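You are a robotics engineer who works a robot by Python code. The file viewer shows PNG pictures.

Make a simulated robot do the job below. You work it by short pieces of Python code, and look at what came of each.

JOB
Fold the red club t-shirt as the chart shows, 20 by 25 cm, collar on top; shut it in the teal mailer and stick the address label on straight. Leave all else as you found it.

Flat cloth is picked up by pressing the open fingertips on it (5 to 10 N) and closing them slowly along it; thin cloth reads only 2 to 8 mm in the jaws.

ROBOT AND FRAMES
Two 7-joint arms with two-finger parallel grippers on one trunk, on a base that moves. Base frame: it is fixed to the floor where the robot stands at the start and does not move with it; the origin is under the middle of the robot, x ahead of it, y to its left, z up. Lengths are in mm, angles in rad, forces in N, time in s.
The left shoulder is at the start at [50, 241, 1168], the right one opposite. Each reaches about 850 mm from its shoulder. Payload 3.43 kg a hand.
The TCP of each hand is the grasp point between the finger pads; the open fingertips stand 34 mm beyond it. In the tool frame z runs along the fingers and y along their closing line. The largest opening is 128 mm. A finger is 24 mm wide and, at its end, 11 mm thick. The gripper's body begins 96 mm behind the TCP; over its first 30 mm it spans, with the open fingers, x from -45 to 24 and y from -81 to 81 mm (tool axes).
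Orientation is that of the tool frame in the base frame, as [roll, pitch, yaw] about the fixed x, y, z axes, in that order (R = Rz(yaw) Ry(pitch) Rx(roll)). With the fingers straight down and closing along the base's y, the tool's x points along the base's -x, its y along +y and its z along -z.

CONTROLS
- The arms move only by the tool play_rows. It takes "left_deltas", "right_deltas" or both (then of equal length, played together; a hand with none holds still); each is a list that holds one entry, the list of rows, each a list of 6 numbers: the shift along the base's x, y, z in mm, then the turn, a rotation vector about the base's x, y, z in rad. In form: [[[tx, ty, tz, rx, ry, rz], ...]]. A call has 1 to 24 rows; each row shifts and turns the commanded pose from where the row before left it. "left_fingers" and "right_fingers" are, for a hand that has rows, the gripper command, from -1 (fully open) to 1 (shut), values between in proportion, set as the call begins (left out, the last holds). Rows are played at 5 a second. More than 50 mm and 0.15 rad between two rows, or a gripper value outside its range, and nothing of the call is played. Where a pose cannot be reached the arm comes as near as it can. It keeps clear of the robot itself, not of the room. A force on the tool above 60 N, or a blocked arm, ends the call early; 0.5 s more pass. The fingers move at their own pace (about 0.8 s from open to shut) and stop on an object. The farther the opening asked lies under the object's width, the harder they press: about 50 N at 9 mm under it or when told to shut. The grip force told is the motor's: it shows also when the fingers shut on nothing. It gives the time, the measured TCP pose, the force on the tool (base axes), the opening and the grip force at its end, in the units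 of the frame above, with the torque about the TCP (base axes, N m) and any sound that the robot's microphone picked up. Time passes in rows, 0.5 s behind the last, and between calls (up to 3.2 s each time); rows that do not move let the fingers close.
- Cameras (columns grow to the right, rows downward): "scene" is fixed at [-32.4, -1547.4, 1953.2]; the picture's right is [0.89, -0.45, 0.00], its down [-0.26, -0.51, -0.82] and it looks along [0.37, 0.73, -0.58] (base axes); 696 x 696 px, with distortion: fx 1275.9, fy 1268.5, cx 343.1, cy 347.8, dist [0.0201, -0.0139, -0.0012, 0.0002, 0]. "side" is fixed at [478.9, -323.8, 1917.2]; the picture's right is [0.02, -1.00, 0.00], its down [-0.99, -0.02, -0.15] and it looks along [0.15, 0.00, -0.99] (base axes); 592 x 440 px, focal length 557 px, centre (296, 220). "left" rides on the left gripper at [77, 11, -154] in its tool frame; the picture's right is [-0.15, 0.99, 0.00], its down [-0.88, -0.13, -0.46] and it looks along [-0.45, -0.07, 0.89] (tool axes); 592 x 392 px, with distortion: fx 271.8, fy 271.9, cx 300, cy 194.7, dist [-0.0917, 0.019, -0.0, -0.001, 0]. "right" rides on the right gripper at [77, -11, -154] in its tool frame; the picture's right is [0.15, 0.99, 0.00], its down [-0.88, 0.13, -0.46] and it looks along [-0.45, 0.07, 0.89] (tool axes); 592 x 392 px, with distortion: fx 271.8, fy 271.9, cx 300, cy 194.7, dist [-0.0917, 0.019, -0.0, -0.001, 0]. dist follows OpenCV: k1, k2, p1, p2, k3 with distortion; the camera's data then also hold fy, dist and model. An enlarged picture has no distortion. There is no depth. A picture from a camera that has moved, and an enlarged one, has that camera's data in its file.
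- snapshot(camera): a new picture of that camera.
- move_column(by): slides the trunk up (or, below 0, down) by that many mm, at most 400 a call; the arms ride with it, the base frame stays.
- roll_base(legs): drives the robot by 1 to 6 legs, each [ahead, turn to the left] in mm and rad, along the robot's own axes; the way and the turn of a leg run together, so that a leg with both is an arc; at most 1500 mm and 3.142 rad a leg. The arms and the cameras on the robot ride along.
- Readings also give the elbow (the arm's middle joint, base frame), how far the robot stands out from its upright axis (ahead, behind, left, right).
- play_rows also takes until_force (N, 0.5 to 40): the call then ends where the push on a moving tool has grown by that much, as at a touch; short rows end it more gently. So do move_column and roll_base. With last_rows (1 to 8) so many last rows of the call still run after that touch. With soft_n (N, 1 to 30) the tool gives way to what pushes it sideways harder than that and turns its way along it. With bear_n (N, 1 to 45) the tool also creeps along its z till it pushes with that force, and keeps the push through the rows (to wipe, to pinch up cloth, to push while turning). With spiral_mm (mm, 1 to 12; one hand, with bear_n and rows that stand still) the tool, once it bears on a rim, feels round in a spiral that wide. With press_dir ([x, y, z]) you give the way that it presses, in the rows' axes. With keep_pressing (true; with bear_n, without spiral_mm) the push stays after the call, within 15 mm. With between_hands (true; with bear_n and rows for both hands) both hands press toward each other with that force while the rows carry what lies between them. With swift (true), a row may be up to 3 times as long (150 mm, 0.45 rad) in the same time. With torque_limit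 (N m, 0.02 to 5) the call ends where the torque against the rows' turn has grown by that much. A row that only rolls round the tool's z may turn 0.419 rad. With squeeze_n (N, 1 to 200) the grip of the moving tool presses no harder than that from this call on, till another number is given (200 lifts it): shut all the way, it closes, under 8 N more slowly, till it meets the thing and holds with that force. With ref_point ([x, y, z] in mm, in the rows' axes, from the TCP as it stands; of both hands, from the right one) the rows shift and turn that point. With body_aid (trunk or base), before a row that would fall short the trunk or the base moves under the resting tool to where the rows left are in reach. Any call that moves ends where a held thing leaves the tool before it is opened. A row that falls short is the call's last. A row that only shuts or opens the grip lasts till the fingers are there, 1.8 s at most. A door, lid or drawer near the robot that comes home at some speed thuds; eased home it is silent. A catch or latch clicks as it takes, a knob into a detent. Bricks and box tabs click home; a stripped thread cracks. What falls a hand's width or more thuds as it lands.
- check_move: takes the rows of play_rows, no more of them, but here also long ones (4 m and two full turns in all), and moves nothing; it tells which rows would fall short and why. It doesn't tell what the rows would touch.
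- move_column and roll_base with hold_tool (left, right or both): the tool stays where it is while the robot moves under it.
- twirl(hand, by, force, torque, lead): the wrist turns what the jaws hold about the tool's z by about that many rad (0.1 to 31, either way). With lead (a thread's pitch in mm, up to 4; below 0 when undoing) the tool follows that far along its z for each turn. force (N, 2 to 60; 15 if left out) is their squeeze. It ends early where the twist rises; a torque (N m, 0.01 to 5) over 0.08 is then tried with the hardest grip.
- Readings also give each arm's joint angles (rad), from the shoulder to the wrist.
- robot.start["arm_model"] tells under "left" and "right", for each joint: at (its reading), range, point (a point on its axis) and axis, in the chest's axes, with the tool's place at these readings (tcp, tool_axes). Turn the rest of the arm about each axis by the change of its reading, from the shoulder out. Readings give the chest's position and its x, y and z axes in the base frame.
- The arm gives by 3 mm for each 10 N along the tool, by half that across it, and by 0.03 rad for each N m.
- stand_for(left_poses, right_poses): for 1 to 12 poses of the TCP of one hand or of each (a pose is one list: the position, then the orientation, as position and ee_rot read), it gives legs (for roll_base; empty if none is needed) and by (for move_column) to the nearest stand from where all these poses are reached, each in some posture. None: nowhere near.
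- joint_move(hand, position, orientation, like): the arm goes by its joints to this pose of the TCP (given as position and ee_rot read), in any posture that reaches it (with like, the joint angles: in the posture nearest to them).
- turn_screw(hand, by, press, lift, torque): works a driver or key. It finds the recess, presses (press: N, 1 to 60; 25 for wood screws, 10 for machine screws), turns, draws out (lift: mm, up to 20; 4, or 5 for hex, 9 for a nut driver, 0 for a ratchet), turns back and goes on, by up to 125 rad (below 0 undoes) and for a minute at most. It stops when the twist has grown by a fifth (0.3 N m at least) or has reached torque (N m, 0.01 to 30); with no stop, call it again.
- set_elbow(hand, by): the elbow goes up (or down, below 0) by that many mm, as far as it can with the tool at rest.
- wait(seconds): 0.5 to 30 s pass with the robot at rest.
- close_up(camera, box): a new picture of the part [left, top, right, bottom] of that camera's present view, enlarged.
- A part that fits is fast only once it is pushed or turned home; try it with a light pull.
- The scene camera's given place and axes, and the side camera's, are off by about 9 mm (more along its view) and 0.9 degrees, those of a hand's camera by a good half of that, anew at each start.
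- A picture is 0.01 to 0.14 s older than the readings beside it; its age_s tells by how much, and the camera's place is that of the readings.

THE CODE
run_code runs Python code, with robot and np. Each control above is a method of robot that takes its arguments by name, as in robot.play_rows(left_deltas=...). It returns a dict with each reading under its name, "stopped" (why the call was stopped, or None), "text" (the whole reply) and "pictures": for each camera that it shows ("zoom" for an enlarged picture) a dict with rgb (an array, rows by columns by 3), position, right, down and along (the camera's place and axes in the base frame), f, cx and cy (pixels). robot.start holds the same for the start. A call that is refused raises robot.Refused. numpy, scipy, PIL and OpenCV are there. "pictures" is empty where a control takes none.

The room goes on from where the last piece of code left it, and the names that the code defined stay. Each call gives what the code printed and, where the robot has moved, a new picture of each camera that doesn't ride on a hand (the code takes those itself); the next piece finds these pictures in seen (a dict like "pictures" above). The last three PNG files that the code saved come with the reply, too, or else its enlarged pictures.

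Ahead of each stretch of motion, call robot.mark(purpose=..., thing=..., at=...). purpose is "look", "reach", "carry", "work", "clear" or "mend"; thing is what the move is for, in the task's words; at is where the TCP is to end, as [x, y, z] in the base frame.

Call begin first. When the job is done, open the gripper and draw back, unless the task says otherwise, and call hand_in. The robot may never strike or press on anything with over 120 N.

Request:
begin()

```text
The code runs in /workdir/runs/start0.
time: 0.0
left_position: [434.2, -74.6, 1038.3]
left_ee_rot: [3.142, 0.0, -3.14]
left_wrist_force: [0.0, 0.0, 0.0]
left_torque: [0.0, 0.0, 0.0]
left_width: 127.9
left_grasp_force: 0.1
left_joint angles: [1.778, -0.031, -1.489, 1.307, 1.752, -1.696, 1.36]
left_elbow: [352.0, 212.0, 1233.0]
right_position: [278.1, -342.5, 1061.3]
right_ee_rot: [-3.14, 0.002, 3.14]
right_wrist_force: [0.0, 0.0, 0.0]
right_torque: [0.0, 0.0, 0.0]
right_width: 127.9
right_grasp_force: 0.0
right_joint angles: [2.775, 1.471, -2.288, 2.32, -1.161, 1.854, -2.274]
right_elbow: [79.0, -548.0, 1206.0]
trunk travel left (down, up): [-339.0, 62.0]
robot x, y, heading: [-0.6, 3.9, -0.001]
stands out: [480.0, 280.0, 290.0, 610.0]
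chest position: [-0.0, 0.0, 1168.2]
chest axes: [[1.0, 0.0, 0.0], [0.0, 1.0, 0.0], [0.0, 0.0, 1.0]]
at 0 s; pictures: scene, side
```

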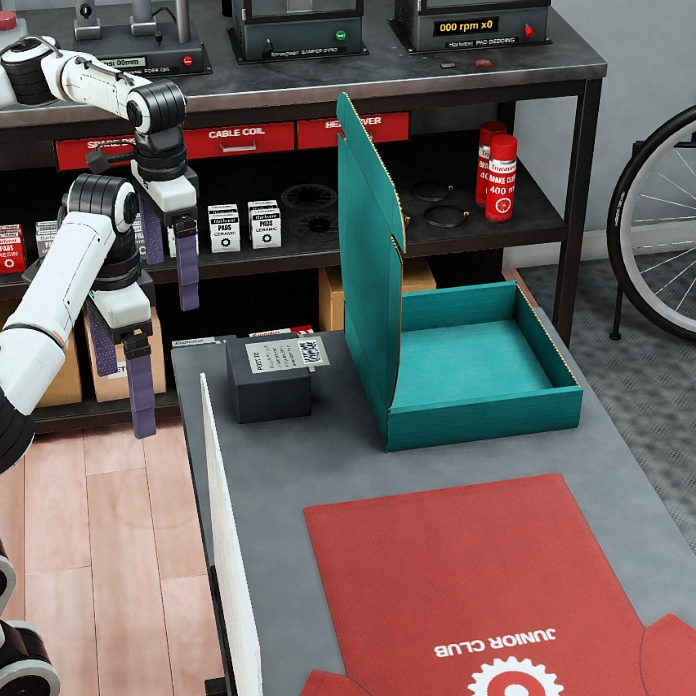

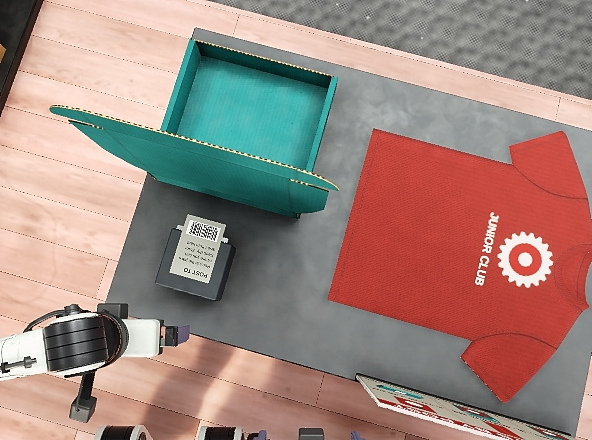

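```python
from PIL import Image
import cv2
print(robot.start.keys())
print(robot.start['arm_model'])
def save(p,name):
    Image.fromarray(np.asarray(p['rgb']).astype('uint8')).save(name)
for c in ['left','right']:
    r=robot.snapshot(camera=c)
    print(r['text'])
    p=r['pictures'][c]
    print({k:v for k,v in p.items() if k!='rgb'})
    save(p,c+'.png')
for c,p in robot.start['pictures'].items():
    print(c,{k:v for k,v in p.items() if k!='rgb'})
```

```text
dict_keys(['stopped', 'text', 'time', 'left_position', 'left_ee_rot', 'left_wrist_force', 'left_torque', 'left_width', 'left_grasp_force', 'left_joint angles', 'left_elbow', 'right_position', 'right_ee_rot', 'right_wrist_force', 'right_torque', 'right_width', 'right_grasp_force', 'right_joint angles', 'right_elbow', 'trunk travel left (down, up)', 'robot x, y, heading', 'stands out', 'chest position', 'chest axes', 'pictures', 'arm_model'])
{'left': {'at': [1.77797, -0.03089, -1.48911, 1.30708, 1.75301, -1.69611, 1.35944], 'range': [[-1.15192, 2.96706], [-0.40143, 2.56563], [-2.56563, 2.56563], [0.03491, 2.51327], [-2.86234, 2.86234], [-2.00713, 2.00713], [-3.00197, 3.00197]], 'point': [[50.0, 176.8, 0.0], [50.0, 241.2, 0.0], [141.0, 238.3, 19.1], [352.3, 211.7, 65.2], [391.6, 123.2, 80.7], [434.3, -74.7, 106.2], [434.3, -74.7, 51.2]], 'axis': [[0.0, -1.0, 0.0], [-0.2057, 0.0, 0.9786], [-0.9782, 0.0308, -0.2056], [0.2025, -0.0816, -0.9759], [-0.2097, 0.9698, -0.1246], [-0.9774, -0.2113, 0.0005], [0.0005, -0.0002, 1.0]], 'slides': [False, False, False, False, False, False, False], 'tcp': [434.2, -74.6, -129.8], 'tool_axes': [[-1.0, -0.0014, 0.0005], [-0.0014, 1.0, 0.0002], [-0.0005, 0.0002, -1.0]]}, 'right': {'at': [2.7756, 1.47131, -2.28743, 2.31902, -1.16082, 1.85284, -2.27364], 'range': [[-1.15192, 2.96706],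 [-0.40143, 2.56563], [-2.56563, 2.56563], [0.03491, 2.51327], [-2.86234, 2.86234], [-2.00713, 2.00713], [-3.00197, 3.00197]], 'point': [[50.0, -176.7, 0.0], [50.0, -241.1, 0.0], [53.3, -333.7, 8.6], [78.7, -548.1, 38.1], [150.9, -491.4, 72.5], [277.8, -342.1, 129.2], [277.9, -342.2, 74.2]], 'axis': [[0.0, -1.0, 0.0], [0.9338, 0.0, -0.3579], [0.0356, -0.9951, 0.0928], [-0.4702, 0.0653, 0.8801], [0.6221, 0.7319, 0.2781], [-0.7616, 0.6481, -0.0021], [0.0014, -0.0016, -1.0]], 'slides': [False, False, False, False, False, False, False], 'tcp': [278.1, -342.5, -106.8], 'tool_axes': [[-1.0, 0.0021, -0.0014], [0.0021, 1.0, -0.0016], [0.0014, -0.0016, -1.0]]}}
taken
{'position': array([ 357.1,  -63. , 1192.6]), 'right': array([ 1.440e-01,  9.896e-01, -7.000e-04]), 'down': array([ 0.8808, -0.1277,  0.4561]), 'along': array([ 0.4512, -0.0663, -0.89  ]), 'f': 271.8, 'cx': 300.0, 'cy': 194.7, 'fy': 271.9, 'dist': array([-0.0917,  0.019 , -0.    , -0.001 ,  0.    ]), 'model': 'radial', 'age_s': 0.023}
taken
{'position': array([ 201.2, -353.9, 1215.6]), 'right': array([-0.1455,  0.9893, -0.0029]), 'down': array([0.8796, 0.1307, 0.4575]), 'along': array([ 0.4531,  0.064 , -0.8892]), 'f': 271.8, 'cx': 300.0, 'cy': 194.7, 'fy': 271.9, 'dist': array([-0.0917,  0.019 , -0.    , -0.001 ,  0.    ]), 'model': 'radial', 'age_s': 0.045}
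scene {'position': array([  -32.4, -1547.4,  1953.2]), 'right': array([ 0.8906, -0.4548,  0.    ]), 'down': array([-0.2622, -0.5134, -0.8171]), 'along': array([ 0.3716,  0.7277, -0.5765]), 'f': 1275.9, 'cx': 343.1, 'cy': 347.8, 'fy': 1268.5, 'dist': array([ 0.0201, -0.0139, -0.0012,  0.0002,  0.    ]), 'model': 'radial', 'age_s': 0.046}
right {'position': array([ 201.2, -353.9, 1215.6]), 'right': array([-0.1455,  0.9893, -0.0029]), 'down': array([0.8796, 0.1307, 0.4575]), 'along': array([ 0.4531,  0.064 , -0.8892]), 'f': 271.8, 'cx': 300.0, 'cy': 194.7, 'fy': 271.9, 'dist': array([-0.0917,  0.019 , -0.    , -0.001 ,  0.    ]), 'model': 'radial', 'age_s': 0.045}
left {'position': array([ 357.1,  -63. , 1192.6]), 'right': array([ 1.440e-01,  9.896e-01, -7.000e-04]), 'down': array([ 0.8808, -0.1277,  0.4561]), 'along': array([ 0.4512, -0.0663, -0.89  ]), 'f': 271.8, 'cx': 300.0, 'cy': 194.7, 'fy': 271.9, 'dist': array([-0.0917,  0.019 , -0.    , -0.001 ,  0.    ]), 'model': 'radial', 'age_s': 0.023}
side {'position': array([ 478.9, -323.8, 1917.2]), 'right': array([ 0.0153, -0.9999,  0.    ]), 'down': array([-0.9881, -0.0151, -0.153 ]), 'along': array([ 0.153 ,  0.0023, -0.9882]), 'f': 557.3, 'cx': 296.0, 'cy': 220.0, 'age_s': 0.023}
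at 0 s; pictures: left.png, right.png
```

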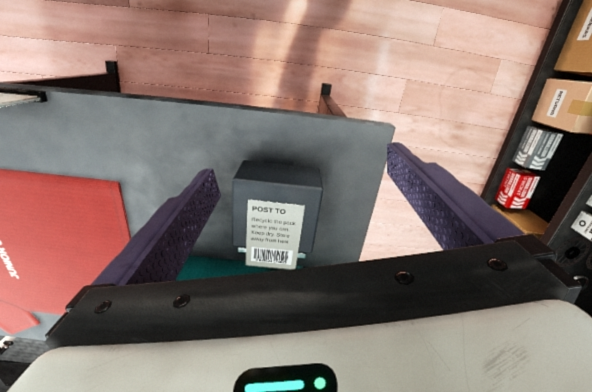

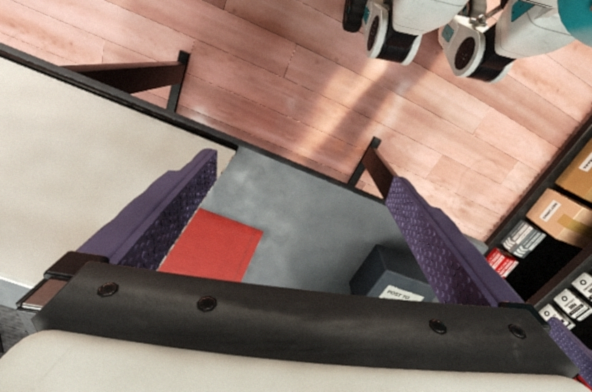

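```python
def zoom(cam,box,name):
    r=robot.close_up(camera=cam,box=box)
    p=r['pictures']['zoom']
    save(p,name)
    print(name,p['rgb'].shape,{k:v for k,v in p.items() if k!='rgb'})
    return p
z1=zoom('side',[345,350,592,440],'z1.png')
z2=zoom('side',[30,10,360,250],'z2.png')
z3=zoom('scene',[200,70,620,490],'z3.png')
```

```text
z1.png (440, 592, 3) {'position': array([ 478.9, -323.8, 1917.2]), 'right': array([ 0.0153, -0.9999,  0.    ]), 'down': array([-0.9881, -0.0151, -0.153 ]), 'along': array([ 0.153 ,  0.0023, -0.9882]), 'f': 1335.7, 'cx': -117.4, 'cy': -87.3, 'age_s': 0.023}
z2.png (440, 592, 3) {'position': array([ 478.9, -323.8, 1917.2]), 'right': array([ 0.0153, -0.9999,  0.    ]), 'down': array([-0.9881, -0.0151, -0.153 ]), 'along': array([ 0.153 ,  0.0023, -0.9882]), 'f': 999.7, 'cx': 477.2, 'cy': 381.5, 'age_s': 0.023}
z3.png (696, 696, 3) {'position': array([  -32.4, -1547.4,  1953.2]), 'right': array([ 0.8906, -0.4548,  0.    ]), 'down': array([-0.2622, -0.5134, -0.8171]), 'along': array([ 0.3716,  0.7277, -0.5765]), 'f': 2104.7, 'cx': 237.8, 'cy': 460.0, 'age_s': 0.046}
at 0 s; pictures: z1.png, z2.png, z3.png
```

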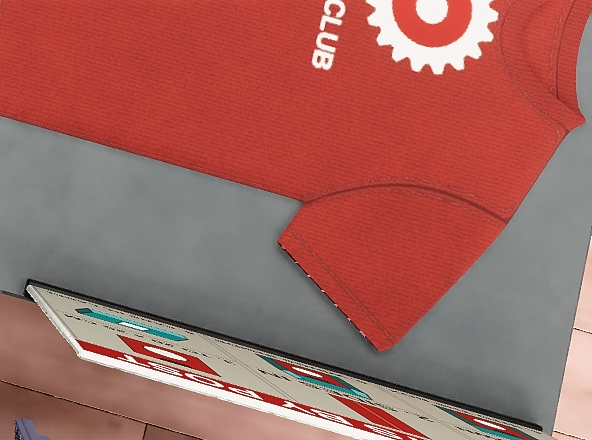

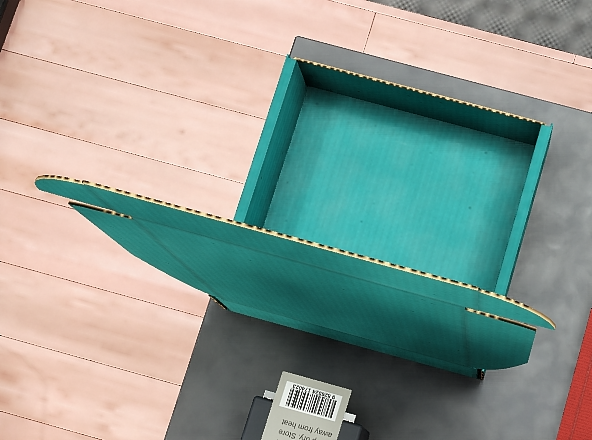

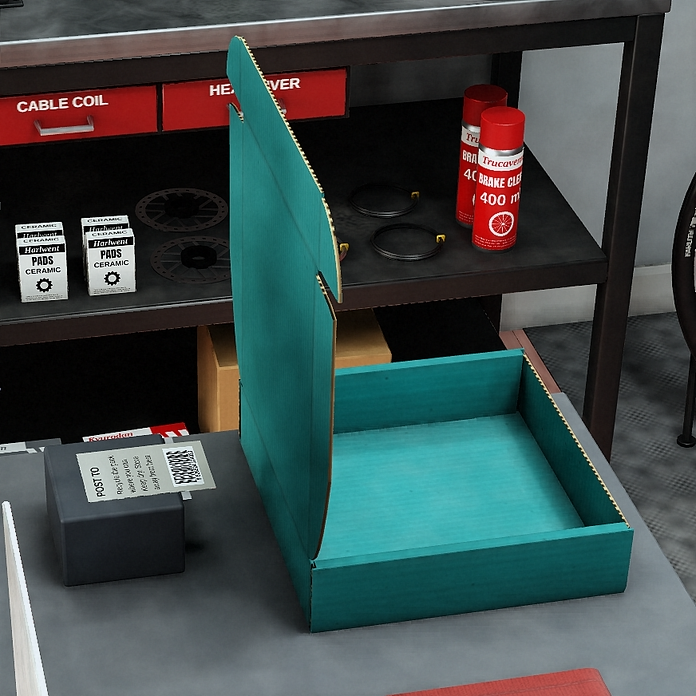

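```python
def ray(p,u,v):
    K=np.array([[p['f'],0,p['cx']],[0,p.get('fy',p['f']),p['cy']],[0,0,1.]])
    d=p.get('dist',None)
    if d is not None:
        x,y=cv2.undistortPointsIter(np.array([[[u,v]]],float),K,np.array(d,float),None,None,(3,50,1e-9))[0,0] if hasattr(cv2,'undistortPointsIter') else cv2.undistortPoints(np.array([[[u,v]]],float),K,np.array(d,float))[0,0]
    else:
        x,y=(u-p['cx'])/p['f'],(v-p['cy'])/p['f']
    r=np.array(p['along'])+x*np.array(p['right'])+y*np.array(p['down'])
    return np.array(p['position'],float),r/np.linalg.norm(r)
def onz(p,u,v,z):
    o,r=ray(p,u,v); return o+r*(z-o[2])/r[2]
def tri(*obs):
    A=np.zeros((3,3));b=np.zeros(3);rs=[]
    for p,u,v in obs:
        o,r=ray(p,u,v);M=np.eye(3)-np.outer(r,r);A+=M;b+=M@o;rs.append((o,M))
    X=np.linalg.solve(A,b)
    return X,[round(float(np.linalg.norm(M@(X-o))),1) for o,M in rs]
def proj(p,X):
    X=np.asarray(X,float);d=X-np.array(p['position'])
    z=d@np.array(p['along']);x=d@np.array(p['right'])/z;y=d@np.array(p['down'])/z
    if p.get('dist',None) is not None:
        k1,k2,p1,p2,k3=p['dist'];r2=x*x+y*y;f=1+k1*r2+k2*r2*r2+k3*r2**3
        x,y=x*f+2*p1*x*y+p2*(r2+2*x*x),y*f+p1*(r2+2*y*y)+2*p2*x*y
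    return np.stack([p['cx']+p['f']*x,p['cy']+p.get('fy',p['f'])*y],-1)
np.set_printoptions(precision=1,suppress=True)
P0=robot.start['pictures'];sc=P0['scene'];sd=P0['side'];L0=P0['left'];R0=P0['right']
print('hem near',tri((sc,304,508),(sd,328,299)),tri((sc,304,508),(sd,328,299),(L0,119,182),(R0,263,231)))
print('hem far',tri((sc,561,473),(sd,374,128)))
print('box fr top',tri((z3,633,527),(z2,551,125)))
print('box fl top',tri((z3,522,350),(z2,289,56)))
print('box back right bottom',tri((z3,311,632),(z2,481,380)))
print('table corner', tri((sc,171,349),(L0,394,124)))
print('table corner far', tri((z3,562,392),(z2,295,37)))
print('chart top', tri((sc,203,374),(z1,79,356)))
za=zoom('side',[350,365,450,440],'z1.png')
zb=zoom('side',[420,365,520,440],'z2.png')
zc=zoom('side',[492,365,592,440],'z3.png')
```

```text
hem near (array([ 497. , -388.8,  790.7]), [3.0, 3.0]) (array([ 496.6, -387. ,  793.9]), [5.2, 2.4, 4.8, 7.5])
hem far (array([ 852.4, -482.4,  785.7]), [0.5, 0.5])
box fr top (array([ 938.7, -400.3,  849. ]), [0.9, 0.9])
box fl top (array([1022.7,  -99.3,  837.9]), [1.0, 1.0])
box back right bottom (array([ 659.1, -326.5,  781.5]), [2.7, 2.7])
table corner (array([476.1,  68.8, 769.4]), [6.4, 6.4])
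table corner far (array([1084.6,  -90.2,  764.2]), [0.8, 0.8])
chart top (array([ 348.3, -443.4, 1101.3]), [5.4, 5.4])
z1.png (440, 592, 3) {'position': array([ 478.9, -323.8, 1917.2]), 'right': array([ 0., -1.,  0.]), 'down': array([-1. , -0. , -0.2]), 'along': array([ 0.2,  0. , -1. ]), 'f': 3269.4, 'cx': -314.1, 'cy': -850.7, 'age_s': 0.023}
z2.png (440, 592, 3) {'position': array([ 478.9, -323.8, 1917.2]), 'right': array([ 0., -1.,  0.]), 'down': array([-1. , -0. , -0.2]), 'along': array([ 0.2,  0. , -1. ]), 'f': 3269.4, 'cx': -724.8, 'cy': -850.7, 'age_s': 0.023}
z3.png (440, 592, 3) {'position': array([ 478.9, -323.8, 1917.2]), 'right': array([ 0., -1.,  0.]), 'down': array([-1. , -0. , -0.2]), 'along': array([ 0.2,  0. , -1. ]), 'f': 3269.4, 'cx': -1144.5, 'cy': -850.7, 'age_s': 0.023}
at 0 s; pictures: z1.png, z2.png, z3.png
```

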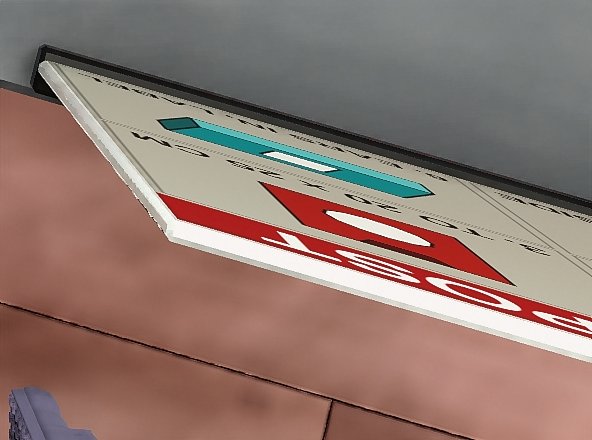

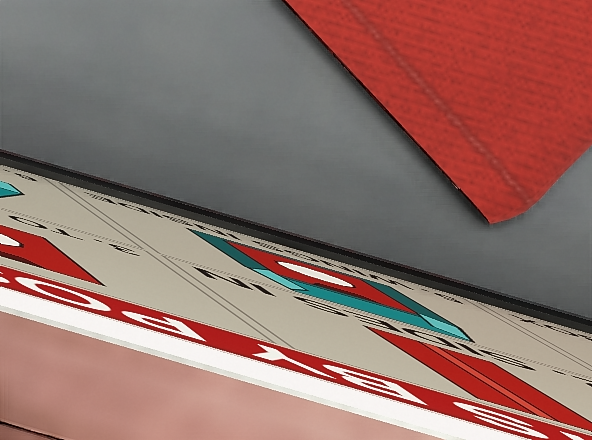

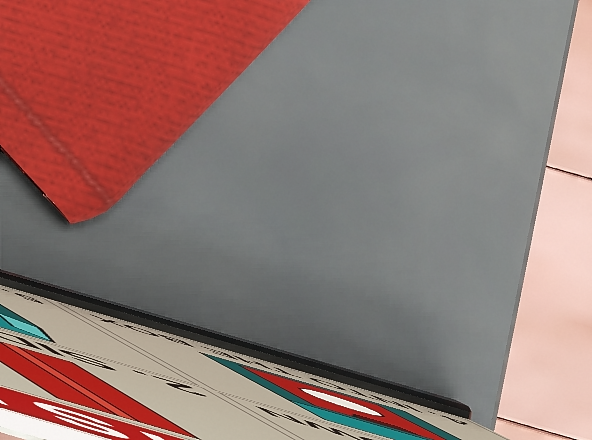

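```python
ZT=782
A=onz(za,45,64,ZT+8); B=onz(zc,465,417,ZT+8)
print(A,B,np.linalg.norm(A-B))
e=(B-A)/np.linalg.norm(B-A)
print(e,np.degrees(np.arctan2(e[1],e[0])))
# top corner: ray through the inner top corner; closest to plane through A normal e
o,r=ray(za,172,222); t=((A-o)@e)/(r@e); T=o+t*r; print(T)
up=(T-A);H=np.linalg.norm(up);up/=H;print(up,H)
tiles=[za,zb,zc]
for box in ([385,370,465,430],[455,380,535,440],[400,380,480,440]):
    tiles.append(robot.close_up(camera='side',box=box)['pictures']['zoom'])
def rectify(tiles,O,eu,ev,W,Hh,s=2):
    uu,vv=np.meshgrid(np.arange(int(W*s))/s,np.arange(int(Hh*s))/s)
    X=O+uu[...,None]*eu+vv[...,None]*ev
    acc=np.zeros(uu.shape+(3,));w=np.zeros(uu.shape)
    for p in tiles:
        q=proj(p,X).astype('float32');im=np.asarray(p['rgb']).astype('float32')
        m=(q[...,0]>1)&(q[...,0]<im.shape[1]-2)&(q[...,1]>1)&(q[...,1]<im.shape[0]-2)
        acc+=cv2.remap(im,q[...,0]-.5,q[...,1]-.5,cv2.INTER_CUBIC)*m[...,None];w+=m
    return np.clip(acc/np.maximum(w,1)[...,None],0,255).astype('uint8')
im=rectify(tiles,B+e*20+up*(H+20),-e,-up,np.linalg.norm(A-B)+40,H+40,2.5)
Image.fromarray(im).save('chart.png')
```

```text
[ 345.8 -446.   790. ] [ 239.4 -857.3  790. ] 424.8711935130364
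[-0.3 -1.   0. ] -104.50351646993627
[ 343.2 -445.3 1083.3]
[-0.  0.  1.] 293.30035091869644
at 0 s; pictures: chart.png
```

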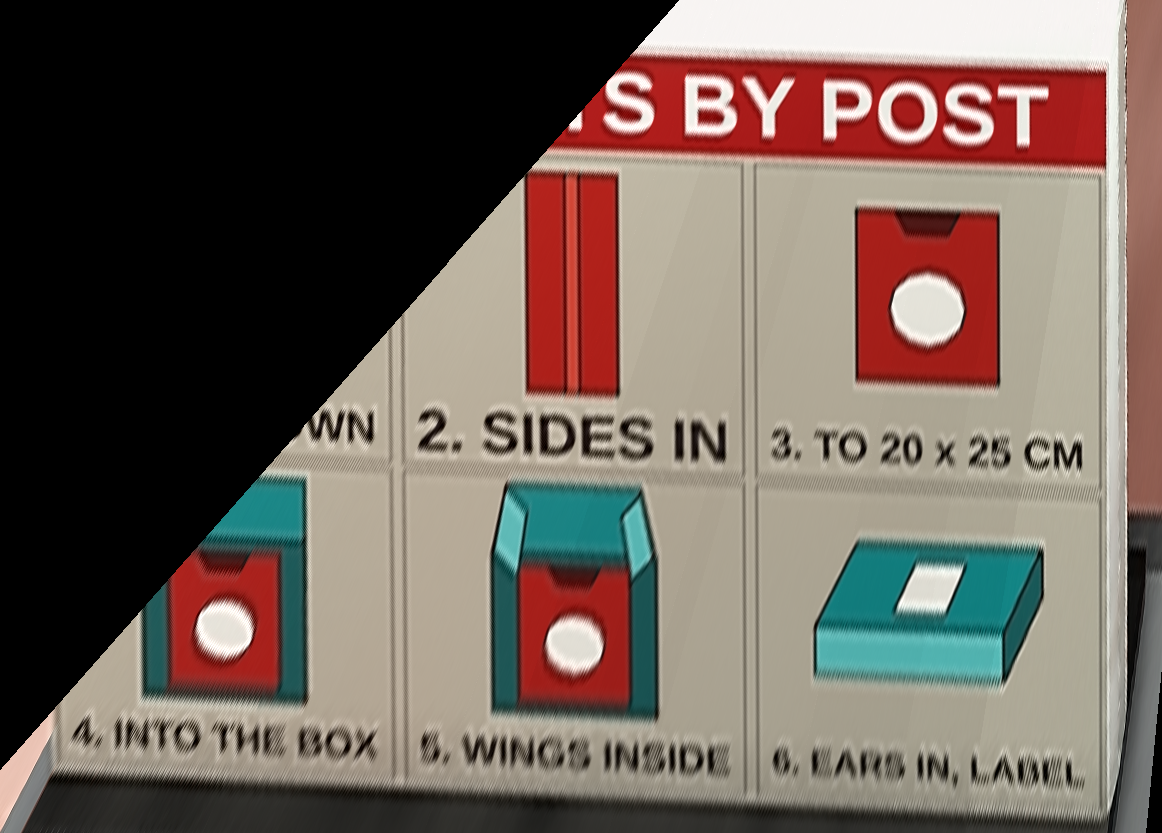

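```python
z1=zoom('side',[440,180,592,340],'z1.png')
z2=zoom('side',[320,90,592,420],'z2.png')
th=np.radians(-14.5)
ex=np.array([np.cos(th),np.sin(th),0]);ey=np.array([-np.sin(th),np.cos(th),0])
O=np.array([0,0,ZT])+ex*1200+ey*350
a=rectify([sd],O,-ey,-ex,1300,900,0.8)
Image.fromarray(a).save('top.png')
```

```text
z1.png (440, 592, 3) {'position': array([ 478.9, -323.8, 1917.2]), 'right': array([ 0., -1.,  0.]), 'down': array([-1. , -0. , -0.2]), 'along': array([ 0.2,  0. , -1. ]), 'f': 1532.5, 'cx': -222.0, 'cy': 110.0, 'age_s': 0.023}
z2.png (440, 592, 3) {'position': array([ 478.9, -323.8, 1917.2]), 'right': array([ 0., -1.,  0.]), 'down': array([-1. , -0. , -0.2]), 'along': array([ 0.2,  0. , -1. ]), 'f': 743.0, 'cx': 197.3, 'cy': 173.3, 'age_s': 0.023}
at 0 s; pictures: z1.png, z2.png, top.png
```

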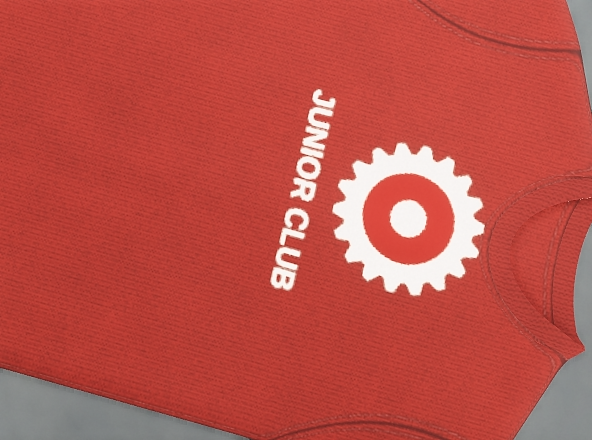

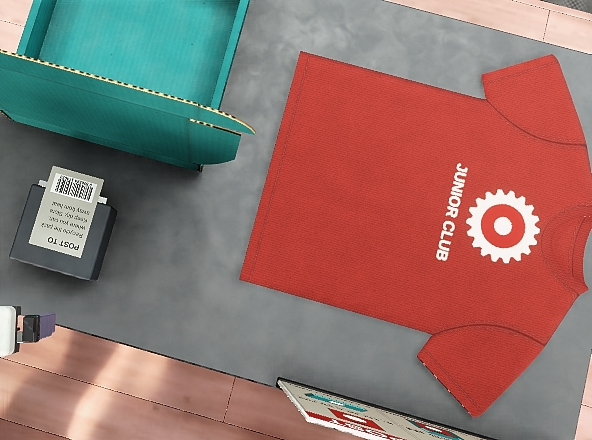

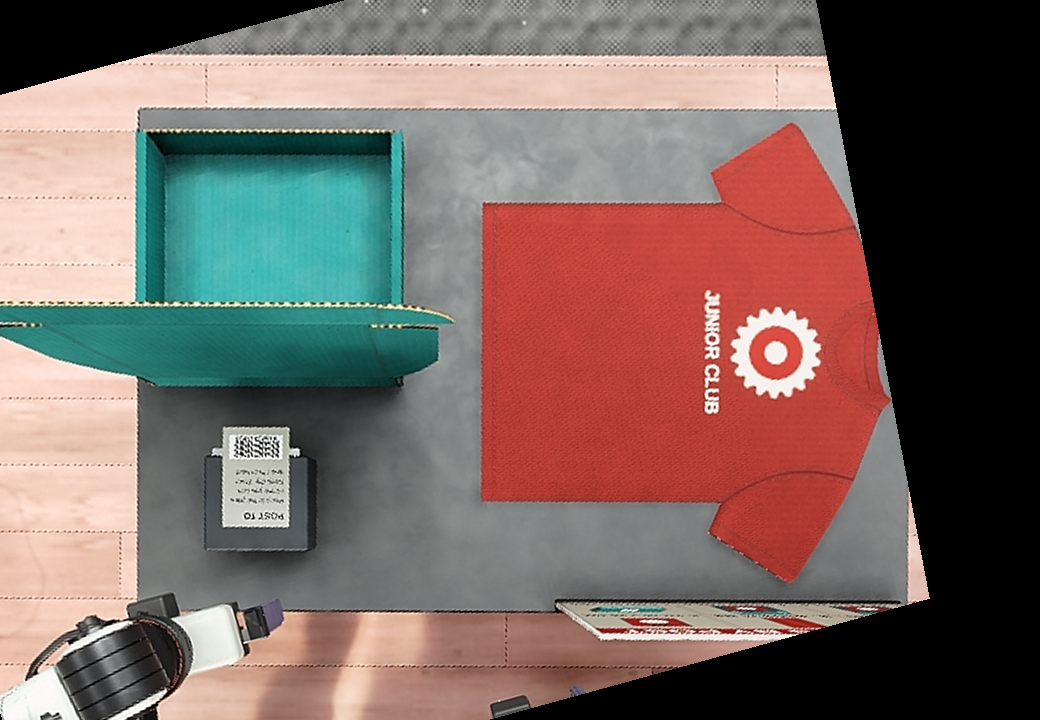

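```python
def T(X):
    X=np.asarray(X,float);return np.array([X@ex,X@ey,X[2]])
def Wd(u,v,z): return ex*u+ey*v+np.array([0,0,z])
for nm,p,u,v,z in [('leg1',L0,325,88,0),('leg2',L0,112,66,0),('legR1',R0,183,55,0),('legR2',R0,376,140,0),('wheel1',R0,385,55,50),('wheel2',R0,480,70,50),('bikestand',sc,615,336,0),('bike',sc,696,350,0),('benchleg',sc,563,350,0),('wall',sc,600,258,0),('benchfront',sc,100,430,0),('mat',sd,400,50,0)]:
    X=onz(p,u,v,z);print(nm,X,T(X))
z1=zoom('scene',[215,300,345,430],'z1.png')
z2=zoom('side',[140,200,260,310],'z2.png')
z3=zoom('scene',[310,80,500,290],'z3.png')
```

```text
leg1 [483.7  22.9   0. ] [462.6 143.2   0. ]
leg2 [ 252.9 -839.8    0. ] [ 455.1 -749.7    0. ]
legR1 [ 252.6 -835.4    0. ] [ 453.7 -745.6    0. ]
legR2 [489.2  38.5   0. ] [464.  159.8   0. ]
wheel1 [137.9 -29.9  50. ] [141.    5.5  50. ]
wheel2 [119.8 375.3  50. ] [ 22.  393.3  50. ]
bikestand [1902.5  634.7    0. ] [1683.  1090.8    0. ]
bike [2052.8  484.1    0. ] [1866.2  982.7    0. ]
benchleg [1740.3  644.1    0. ] [1523.6 1059.3    0. ]
wall [2110.8  984.7    0. ] [1797.  1481.8    0. ]
benchfront [541.7 876.1   0. ] [305.  983.9   0. ]
mat [1410.  -689.7    0. ] [1537.8 -314.7    0. ]
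z1.png (696, 696, 3) {'position': array([  -32.4, -1547.4,  1953.2]), 'right': array([ 0.9, -0.5,  0. ]), 'down': array([-0.3, -0.5, -0.8]), 'along': array([ 0.4,  0.7, -0.6]), 'f': 6793.3, 'cx': 683.9, 'cy': 255.6, 'age_s': 0.046}
z2.png (440, 592, 3) {'position': array([ 478.9, -323.8, 1917.2]), 'right': array([ 0., -1.,  0.]), 'down': array([-1. , -0. , -0.2]), 'along': array([ 0.2,  0. , -1. ]), 'f': 2229.1, 'cx': 680.0, 'cy': 80.0, 'age_s': 0.023}
z3.png (696, 696, 3) {'position': array([  -32.4, -1547.4,  1953.2]), 'right': array([ 0.9, -0.5,  0. ]), 'down': array([-0.3, -0.5, -0.8]), 'along': array([ 0.4,  0.7, -0.6]), 'f': 4211.0, 'cx': 143.7, 'cy': 887.5, 'age_s': 0.046}
at 0 s; pictures: z1.png, z2.png, z3.png
```

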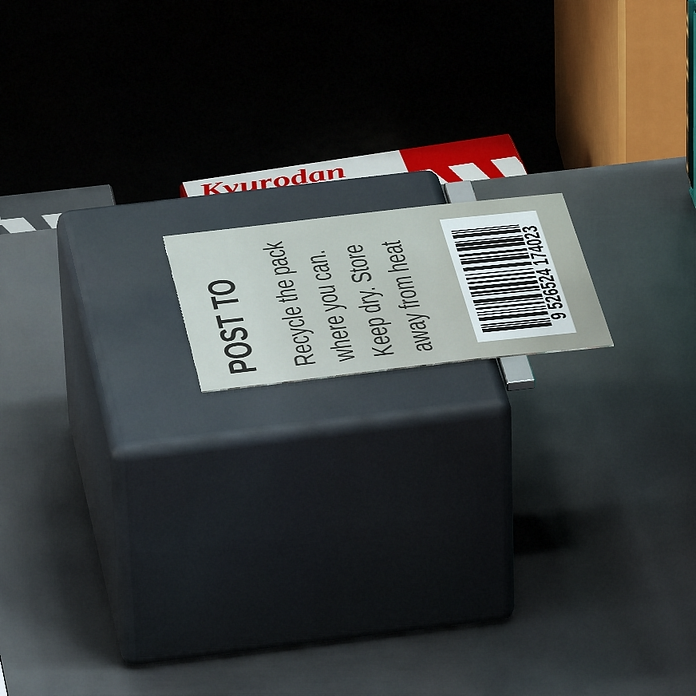

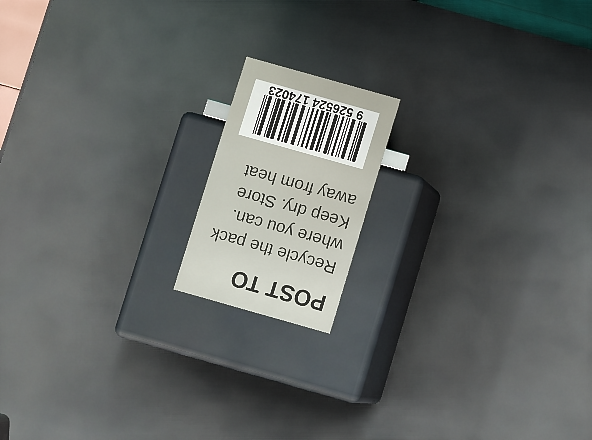

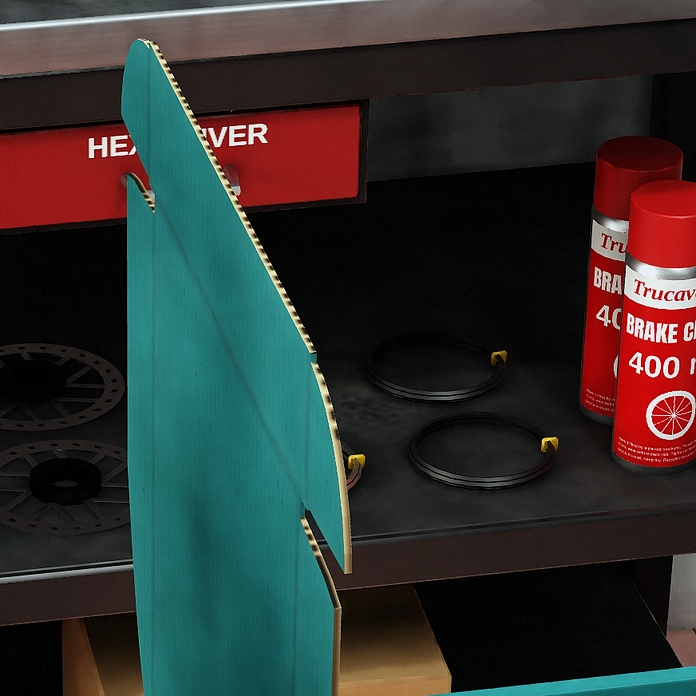

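```python
z4=zoom('scene',[480,270,600,440],'z1.png')
z5=zoom('side',[260,55,360,130],'z2.png')
z6=zoom('side',[270,150,370,230],'z3.png')
```

```text
z1.png (696, 696, 3) {'position': array([  -32.4, -1547.4,  1953.2]), 'right': array([ 0.9, -0.5,  0. ]), 'down': array([-0.3, -0.5, -0.8]), 'along': array([ 0.4,  0.7, -0.6]), 'f': 5195.4, 'cx': -453.4, 'cy': 318.4, 'age_s': 0.046}
z2.png (440, 592, 3) {'position': array([ 478.9, -323.8, 1917.2]), 'right': array([ 0., -1.,  0.]), 'down': array([-1. , -0. , -0.2]), 'along': array([ 0.2,  0. , -1. ]), 'f': 3269.4, 'cx': 213.9, 'cy': 968.0, 'age_s': 0.023}
z3.png (440, 592, 3) {'position': array([ 478.9, -323.8, 1917.2]), 'right': array([ 0., -1.,  0.]), 'down': array([-1. , -0. , -0.2]), 'along': array([ 0.2,  0. , -1. ]), 'f': 3065.1, 'cx': 164.0, 'cy': 385.0, 'age_s': 0.023}
at 0 s; pictures: z1.png, z2.png, z3.png
```

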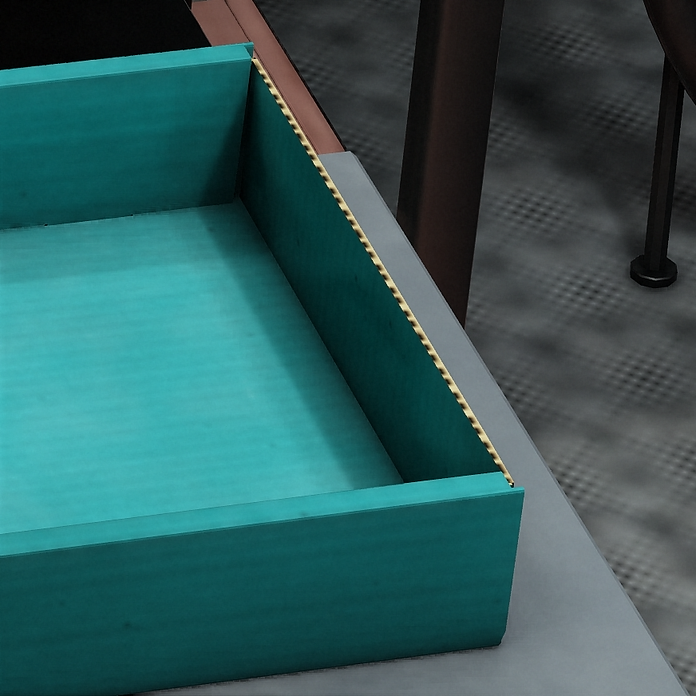

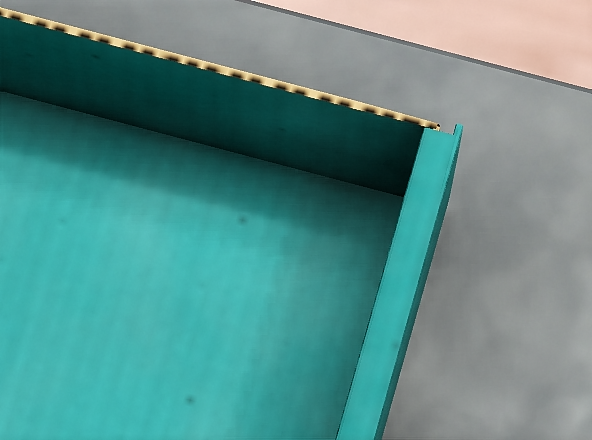

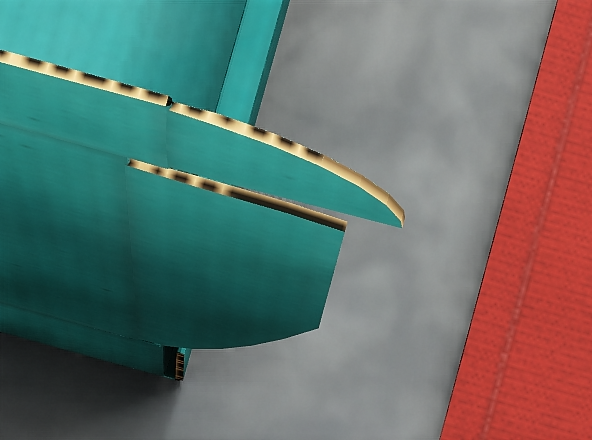

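```python
z1=zoom('right',[300,0,592,193],'z1.png')
z2=zoom('scene',[0,450,246,696],'z2.png')
z3=zoom('right',[0,0,400,265],'z3.png')
print(tri((sc,12,585),(R0,478,55)),tri((sc,25,680),(R0,388,45)))
```

```text
z1.png (393, 592, 3) {'position': array([ 201.2, -353.9, 1215.6]), 'right': array([-0.1,  1. , -0. ]), 'down': array([0.9, 0.1, 0.5]), 'along': array([ 0.5,  0.1, -0.9]), 'f': 488.7, 'cx': -0.1, 'cy': 394.6, 'age_s': 0.045}
z2.png (696, 696, 3) {'position': array([  -32.4, -1547.4,  1953.2]), 'right': array([ 0.9, -0.5,  0. ]), 'down': array([-0.3, -0.5, -0.8]), 'along': array([ 0.4,  0.7, -0.6]), 'f': 3591.5, 'cx': 966.9, 'cy': -289.6, 'age_s': 0.046}
z3.png (393, 592, 3) {'position': array([ 201.2, -353.9, 1215.6]), 'right': array([-0.1,  1. , -0. ]), 'down': array([0.9, 0.1, 0.5]), 'along': array([ 0.5,  0.1, -0.9]), 'f': 360.9, 'cx': 447.8, 'cy': 289.3, 'age_s': 0.045}
(array([137.7, 138. , 347.5]), [41.7, 41.7]) (array([ 129.7, -112.6,  350. ]), [3.0, 3.0])
at 0 s; pictures: z1.png, z2.png, z3.png
```

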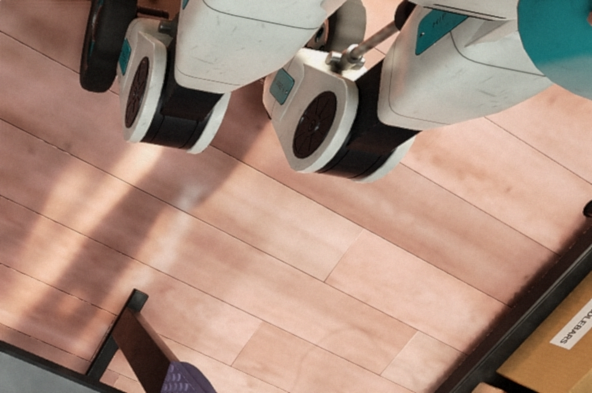

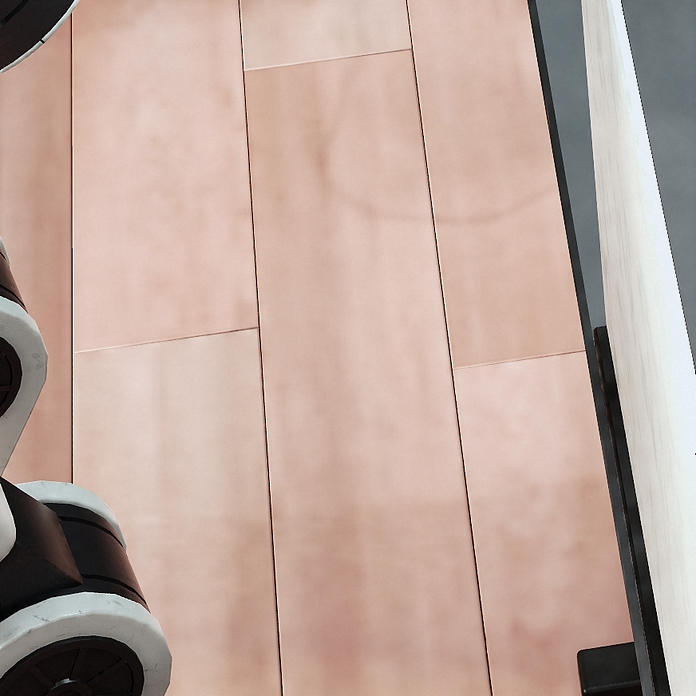

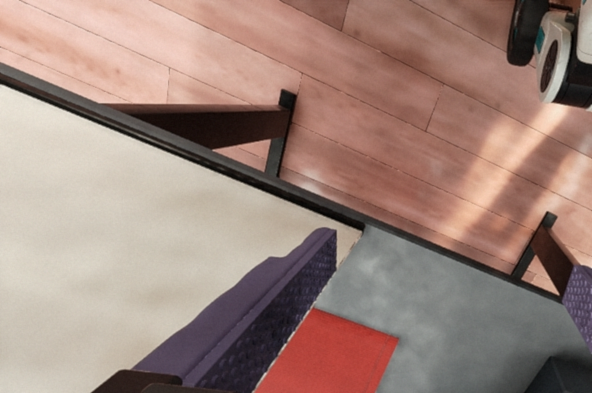

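```python
z1=zoom('side',[522,240,592,320],'z1.png')
z2=zoom('side',[450,340,540,410],'z2.png')
z3=zoom('left',[40,150,160,230],'z3.png')
```

```text
z1.png (440, 592, 3) {'position': array([ 478.9, -323.8, 1917.2]), 'right': array([ 0., -1.,  0.]), 'down': array([-1. , -0. , -0.2]), 'along': array([ 0.2,  0. , -1. ]), 'f': 3065.1, 'cx': -1036.0, 'cy': -110.0, 'age_s': 0.023}
z2.png (440, 592, 3) {'position': array([ 478.9, -323.8, 1917.2]), 'right': array([ 0., -1.,  0.]), 'down': array([-1. , -0. , -0.2]), 'along': array([ 0.2,  0. , -1. ]), 'f': 3502.9, 'cx': -954.9, 'cy': -754.3, 'age_s': 0.023}
z3.png (393, 592, 3) {'position': array([ 357.1,  -63. , 1192.6]), 'right': array([ 0.1,  1. , -0. ]), 'down': array([ 0.9, -0.1,  0.5]), 'along': array([ 0.5, -0.1, -0.9]), 'f': 1167.2, 'cx': 1206.7, 'cy': 218.0, 'age_s': 0.023}
at 0 s; pictures: z1.png, z2.png, z3.png
```

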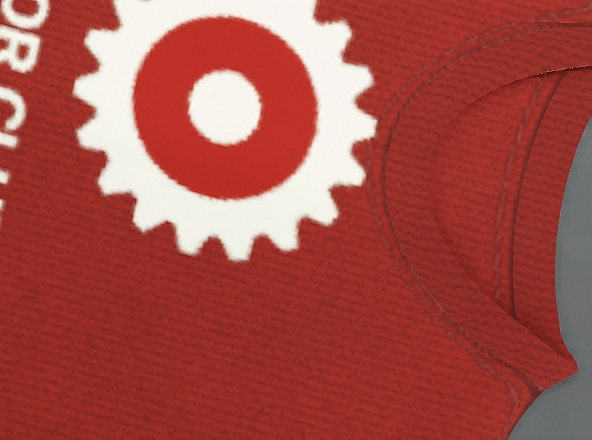

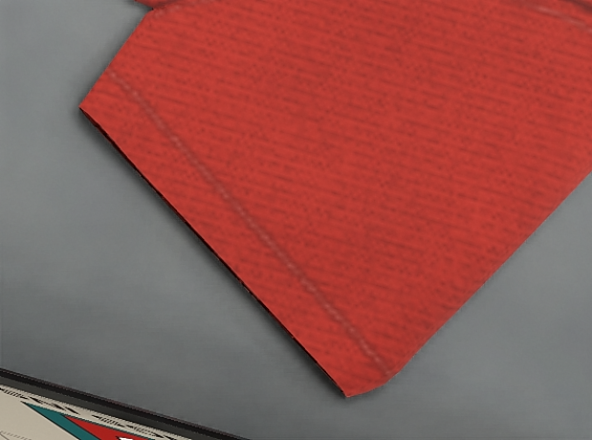

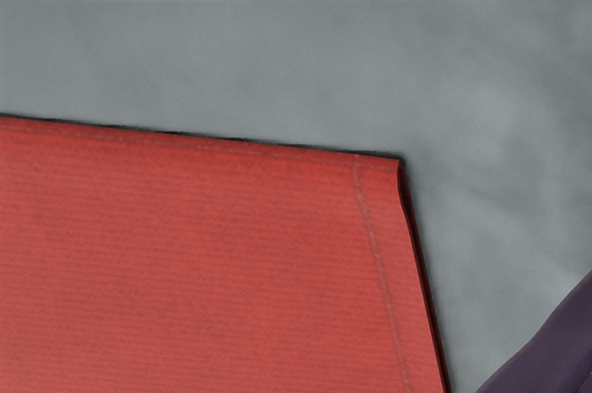

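```python
from scipy.spatial.transform import Rotation as Rot
from scipy.optimize import least_squares
AM=robot.start['arm_model']
def fk(hand,q):
    m=AM[hand];R=np.eye(3);t=np.zeros(3);pts=[]
    for i in range(7):
        a=np.array(m['axis'][i],float);a/=np.linalg.norm(a);p=np.array(m['point'][i],float)
        pts.append(R@p+t)
        Ri=Rot.from_rotvec(a*(q[i]-m['at'][i])).as_matrix()
        t=R@(p-Ri@p)+t;R=R@Ri
    return R@np.array(m['tcp'])+t,R@np.array(m['tool_axes']).T,pts
for h in ['left','right']:
    p,R,pts=fk(h,np.zeros(7));print(h,p,np.round(R,2).tolist(),np.array(pts))
z3=robot.close_up(camera='scene',box=[200,70,620,490])['pictures']['zoom']
z2=robot.close_up(camera='side',box=[30,10,360,250])['pictures']['zoom']
zl=robot.close_up(camera='scene',box=[215,300,345,430])['pictures']['zoom']
zl2=robot.close_up(camera='side',box=[140,200,260,310])['pictures']['zoom']
ze=robot.close_up(camera='scene',box=[310,80,500,290])['pictures']['zoom']
def show(n,*obs):
    X,e=tri(*obs);print(n,T(X),e);return X
show('fr top',(z4,523,489),(z5,462,125))
show('fl top',(z4,251,44),(z2,289,56))
show('fl inner floor',(z4,238,200),(z2,305,86))
show('back r bottom',(z3,311,632),(z6,183,379))
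show('back r top',(z3,313,562),(z6,180,348))
show('ear r tip',(ze,348,572),(z6,403,226))
show('ear r root top',(ze,315,358),(z6,170,103))
show('wing r top outer',(ze,338,608),(z6,346,226))
show('wing r root top',(ze,303,519),(z6,131,162))
show('wing l top outer',(ze,127,175),(z2,69,203))
show('wing l root top',(ze,155,210),(z2,131,217))
show('ear l tip',(ze,122,112),(z2,37,186))
for a,b in [((163,236),(174,290)),((202,392),(331,334)),((614,346),(400,99)),((562,193),(246,56))]:
    show('label',(zl,*a),(zl2,*b))
show('disp bottom',(zl,124,664),(zl2,381,402))
```

```text
left [  50.1  241.2 -846.1] [[-1.0, 0.0, 0.0], [0.0, 1.0, 0.0], [-0.0, 0.0, -1.0]] [[  50.   176.8    0. ]
 [  50.   241.2    0. ]
 [  50.   241.2  -93. ]
 [  70.   241.2 -310. ]
 [  49.9  241.2 -406. ]
 [  50.   241.1 -610.1]
 [  50.1  241.1 -665.1]]
right [  50.  -241.2 -846. ] [[-1.0, -0.0, 0.0], [-0.0, 1.0, -0.0], [-0.0, -0.0, -1.0]] [[  50.  -176.7    0. ]
 [  50.  -241.1    0. ]
 [  50.  -241.1  -93.1]
 [  70.  -241.1 -310. ]
 [  50.1 -241.2 -406. ]
 [  50.1 -241.2 -610. ]
 [  50.1 -241.2 -665. ]]
fr top [1010.  -154.2  848.4] [0.3, 0.3]
fl top [1015.2  159.5  839.2] [1.8, 1.8]
fl inner floor [1013.3  152.3  768.8] [1.4, 1.4]
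back r bottom [ 720.  -153.6  783.7] [1.9, 1.9]
back r top [ 719.6 -152.5  859.3] [2.8, 2.8]
ear r tip [ 718.9 -210.6 1147.6] [3.3, 3.3]
ear r root top [ 720.8 -148.1 1204. ] [3.5, 3.5]
wing r top outer [ 719.8 -196.5 1123.6] [2.9, 2.9]
wing r root top [ 720.8 -137.5 1128.6] [3.3, 3.3]
wing l top outer [ 725.3  209.4 1111.5] [4.9, 4.9]
wing l root top [ 725.2  150.9 1121.8] [4.9, 4.9]
ear l tip [ 727.1  228.1 1134. ] [4.9, 4.9]
label [547.6  54.  856. ] [5.5, 5.5]
label [546.8 -24.  857.7] [4.8, 4.8]
label [662.7 -22.7 853.5] [3.9, 3.9]
label [663.7  55.4 851.8] [4.4, 4.4]
disp bottom [519.7 -46.2 785.2] [3.7, 3.7]
at 0 s; pictures: 029_zoom.png, 030_zoom.png, 031_zoom.png
```

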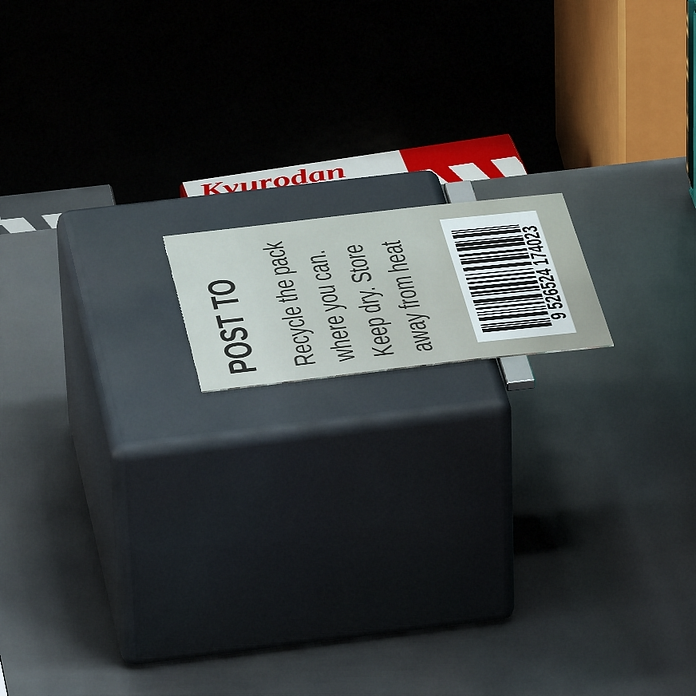

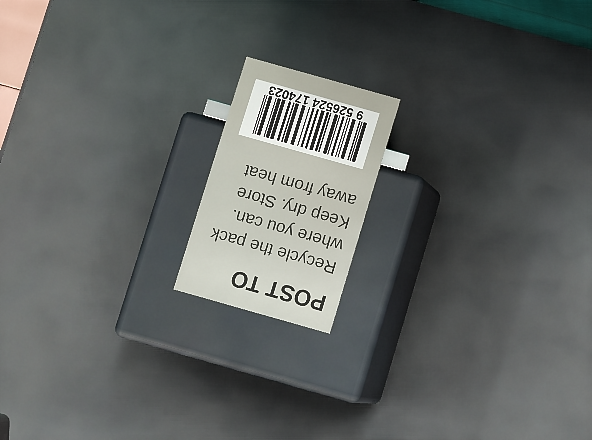

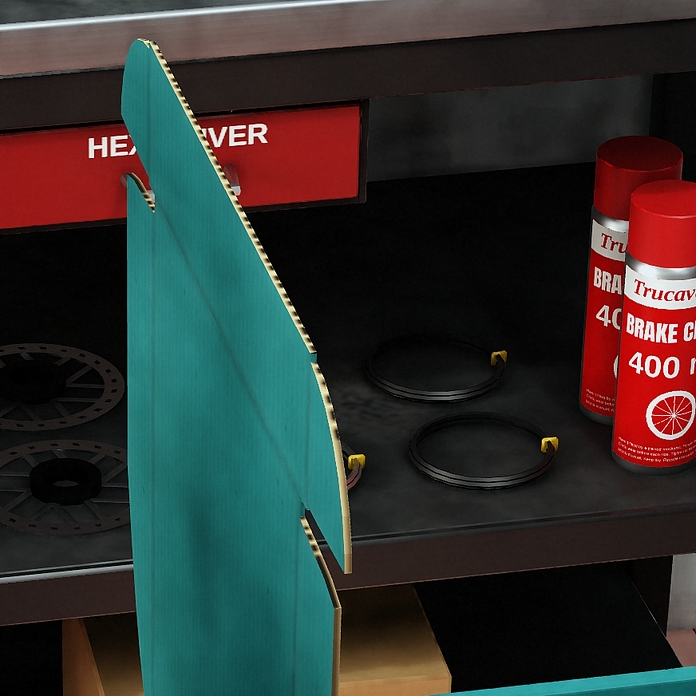

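```python
def floor(ps,name,z=0,U0=2200,V0=1300,W=3600,H=3000,s=0.25):
    ims=[]
    for p in ps:
        uu,vv=np.meshgrid(np.arange(int(W*s))/s,np.arange(int(H*s))/s)
        X=Wd(U0,V0,z)-uu[...,None]*ey-vv[...,None]*ex
        d=X-np.array(p['position']);zz=d@np.array(p['along'])
        q=proj(p,X).astype('float32');im=np.asarray(p['rgb'])
        rr=np.hypot(d@np.array(p['right']),d@np.array(p['down']))/np.maximum(zz,1e-6)
        o=cv2.remap(im,q[...,0],q[...,1],cv2.INTER_LINEAR);o[(zz<=0)|(rr>1.6)]=0
        ims.append(o)
    o=ims[0].copy()
    for a in ims[1:]:
        m=o.sum(-1)==0;o[m]=a[m]
    o=np.ascontiguousarray(o)
    f=lambda u,v:(int((V0-v)*s),int((U0-u)*s))
    cv2.rectangle(o,f(1064,177),f(437,-785),(0,255,0),1)
    for u in range(-500,2200,500):
        for v in range(-2000,1300,500):
            cv2.circle(o,f(u,v),2,(255,255,0),-1);cv2.putText(o,f'{u},{v}',f(u,v),0,0.3,(0,0,255),1)
    Image.fromarray(o).save(name)
floor([R0,sd],'f1.png');floor([L0,sc],'f2.png')
```

```text
at 0 s; pictures: f1.png, f2.png
```

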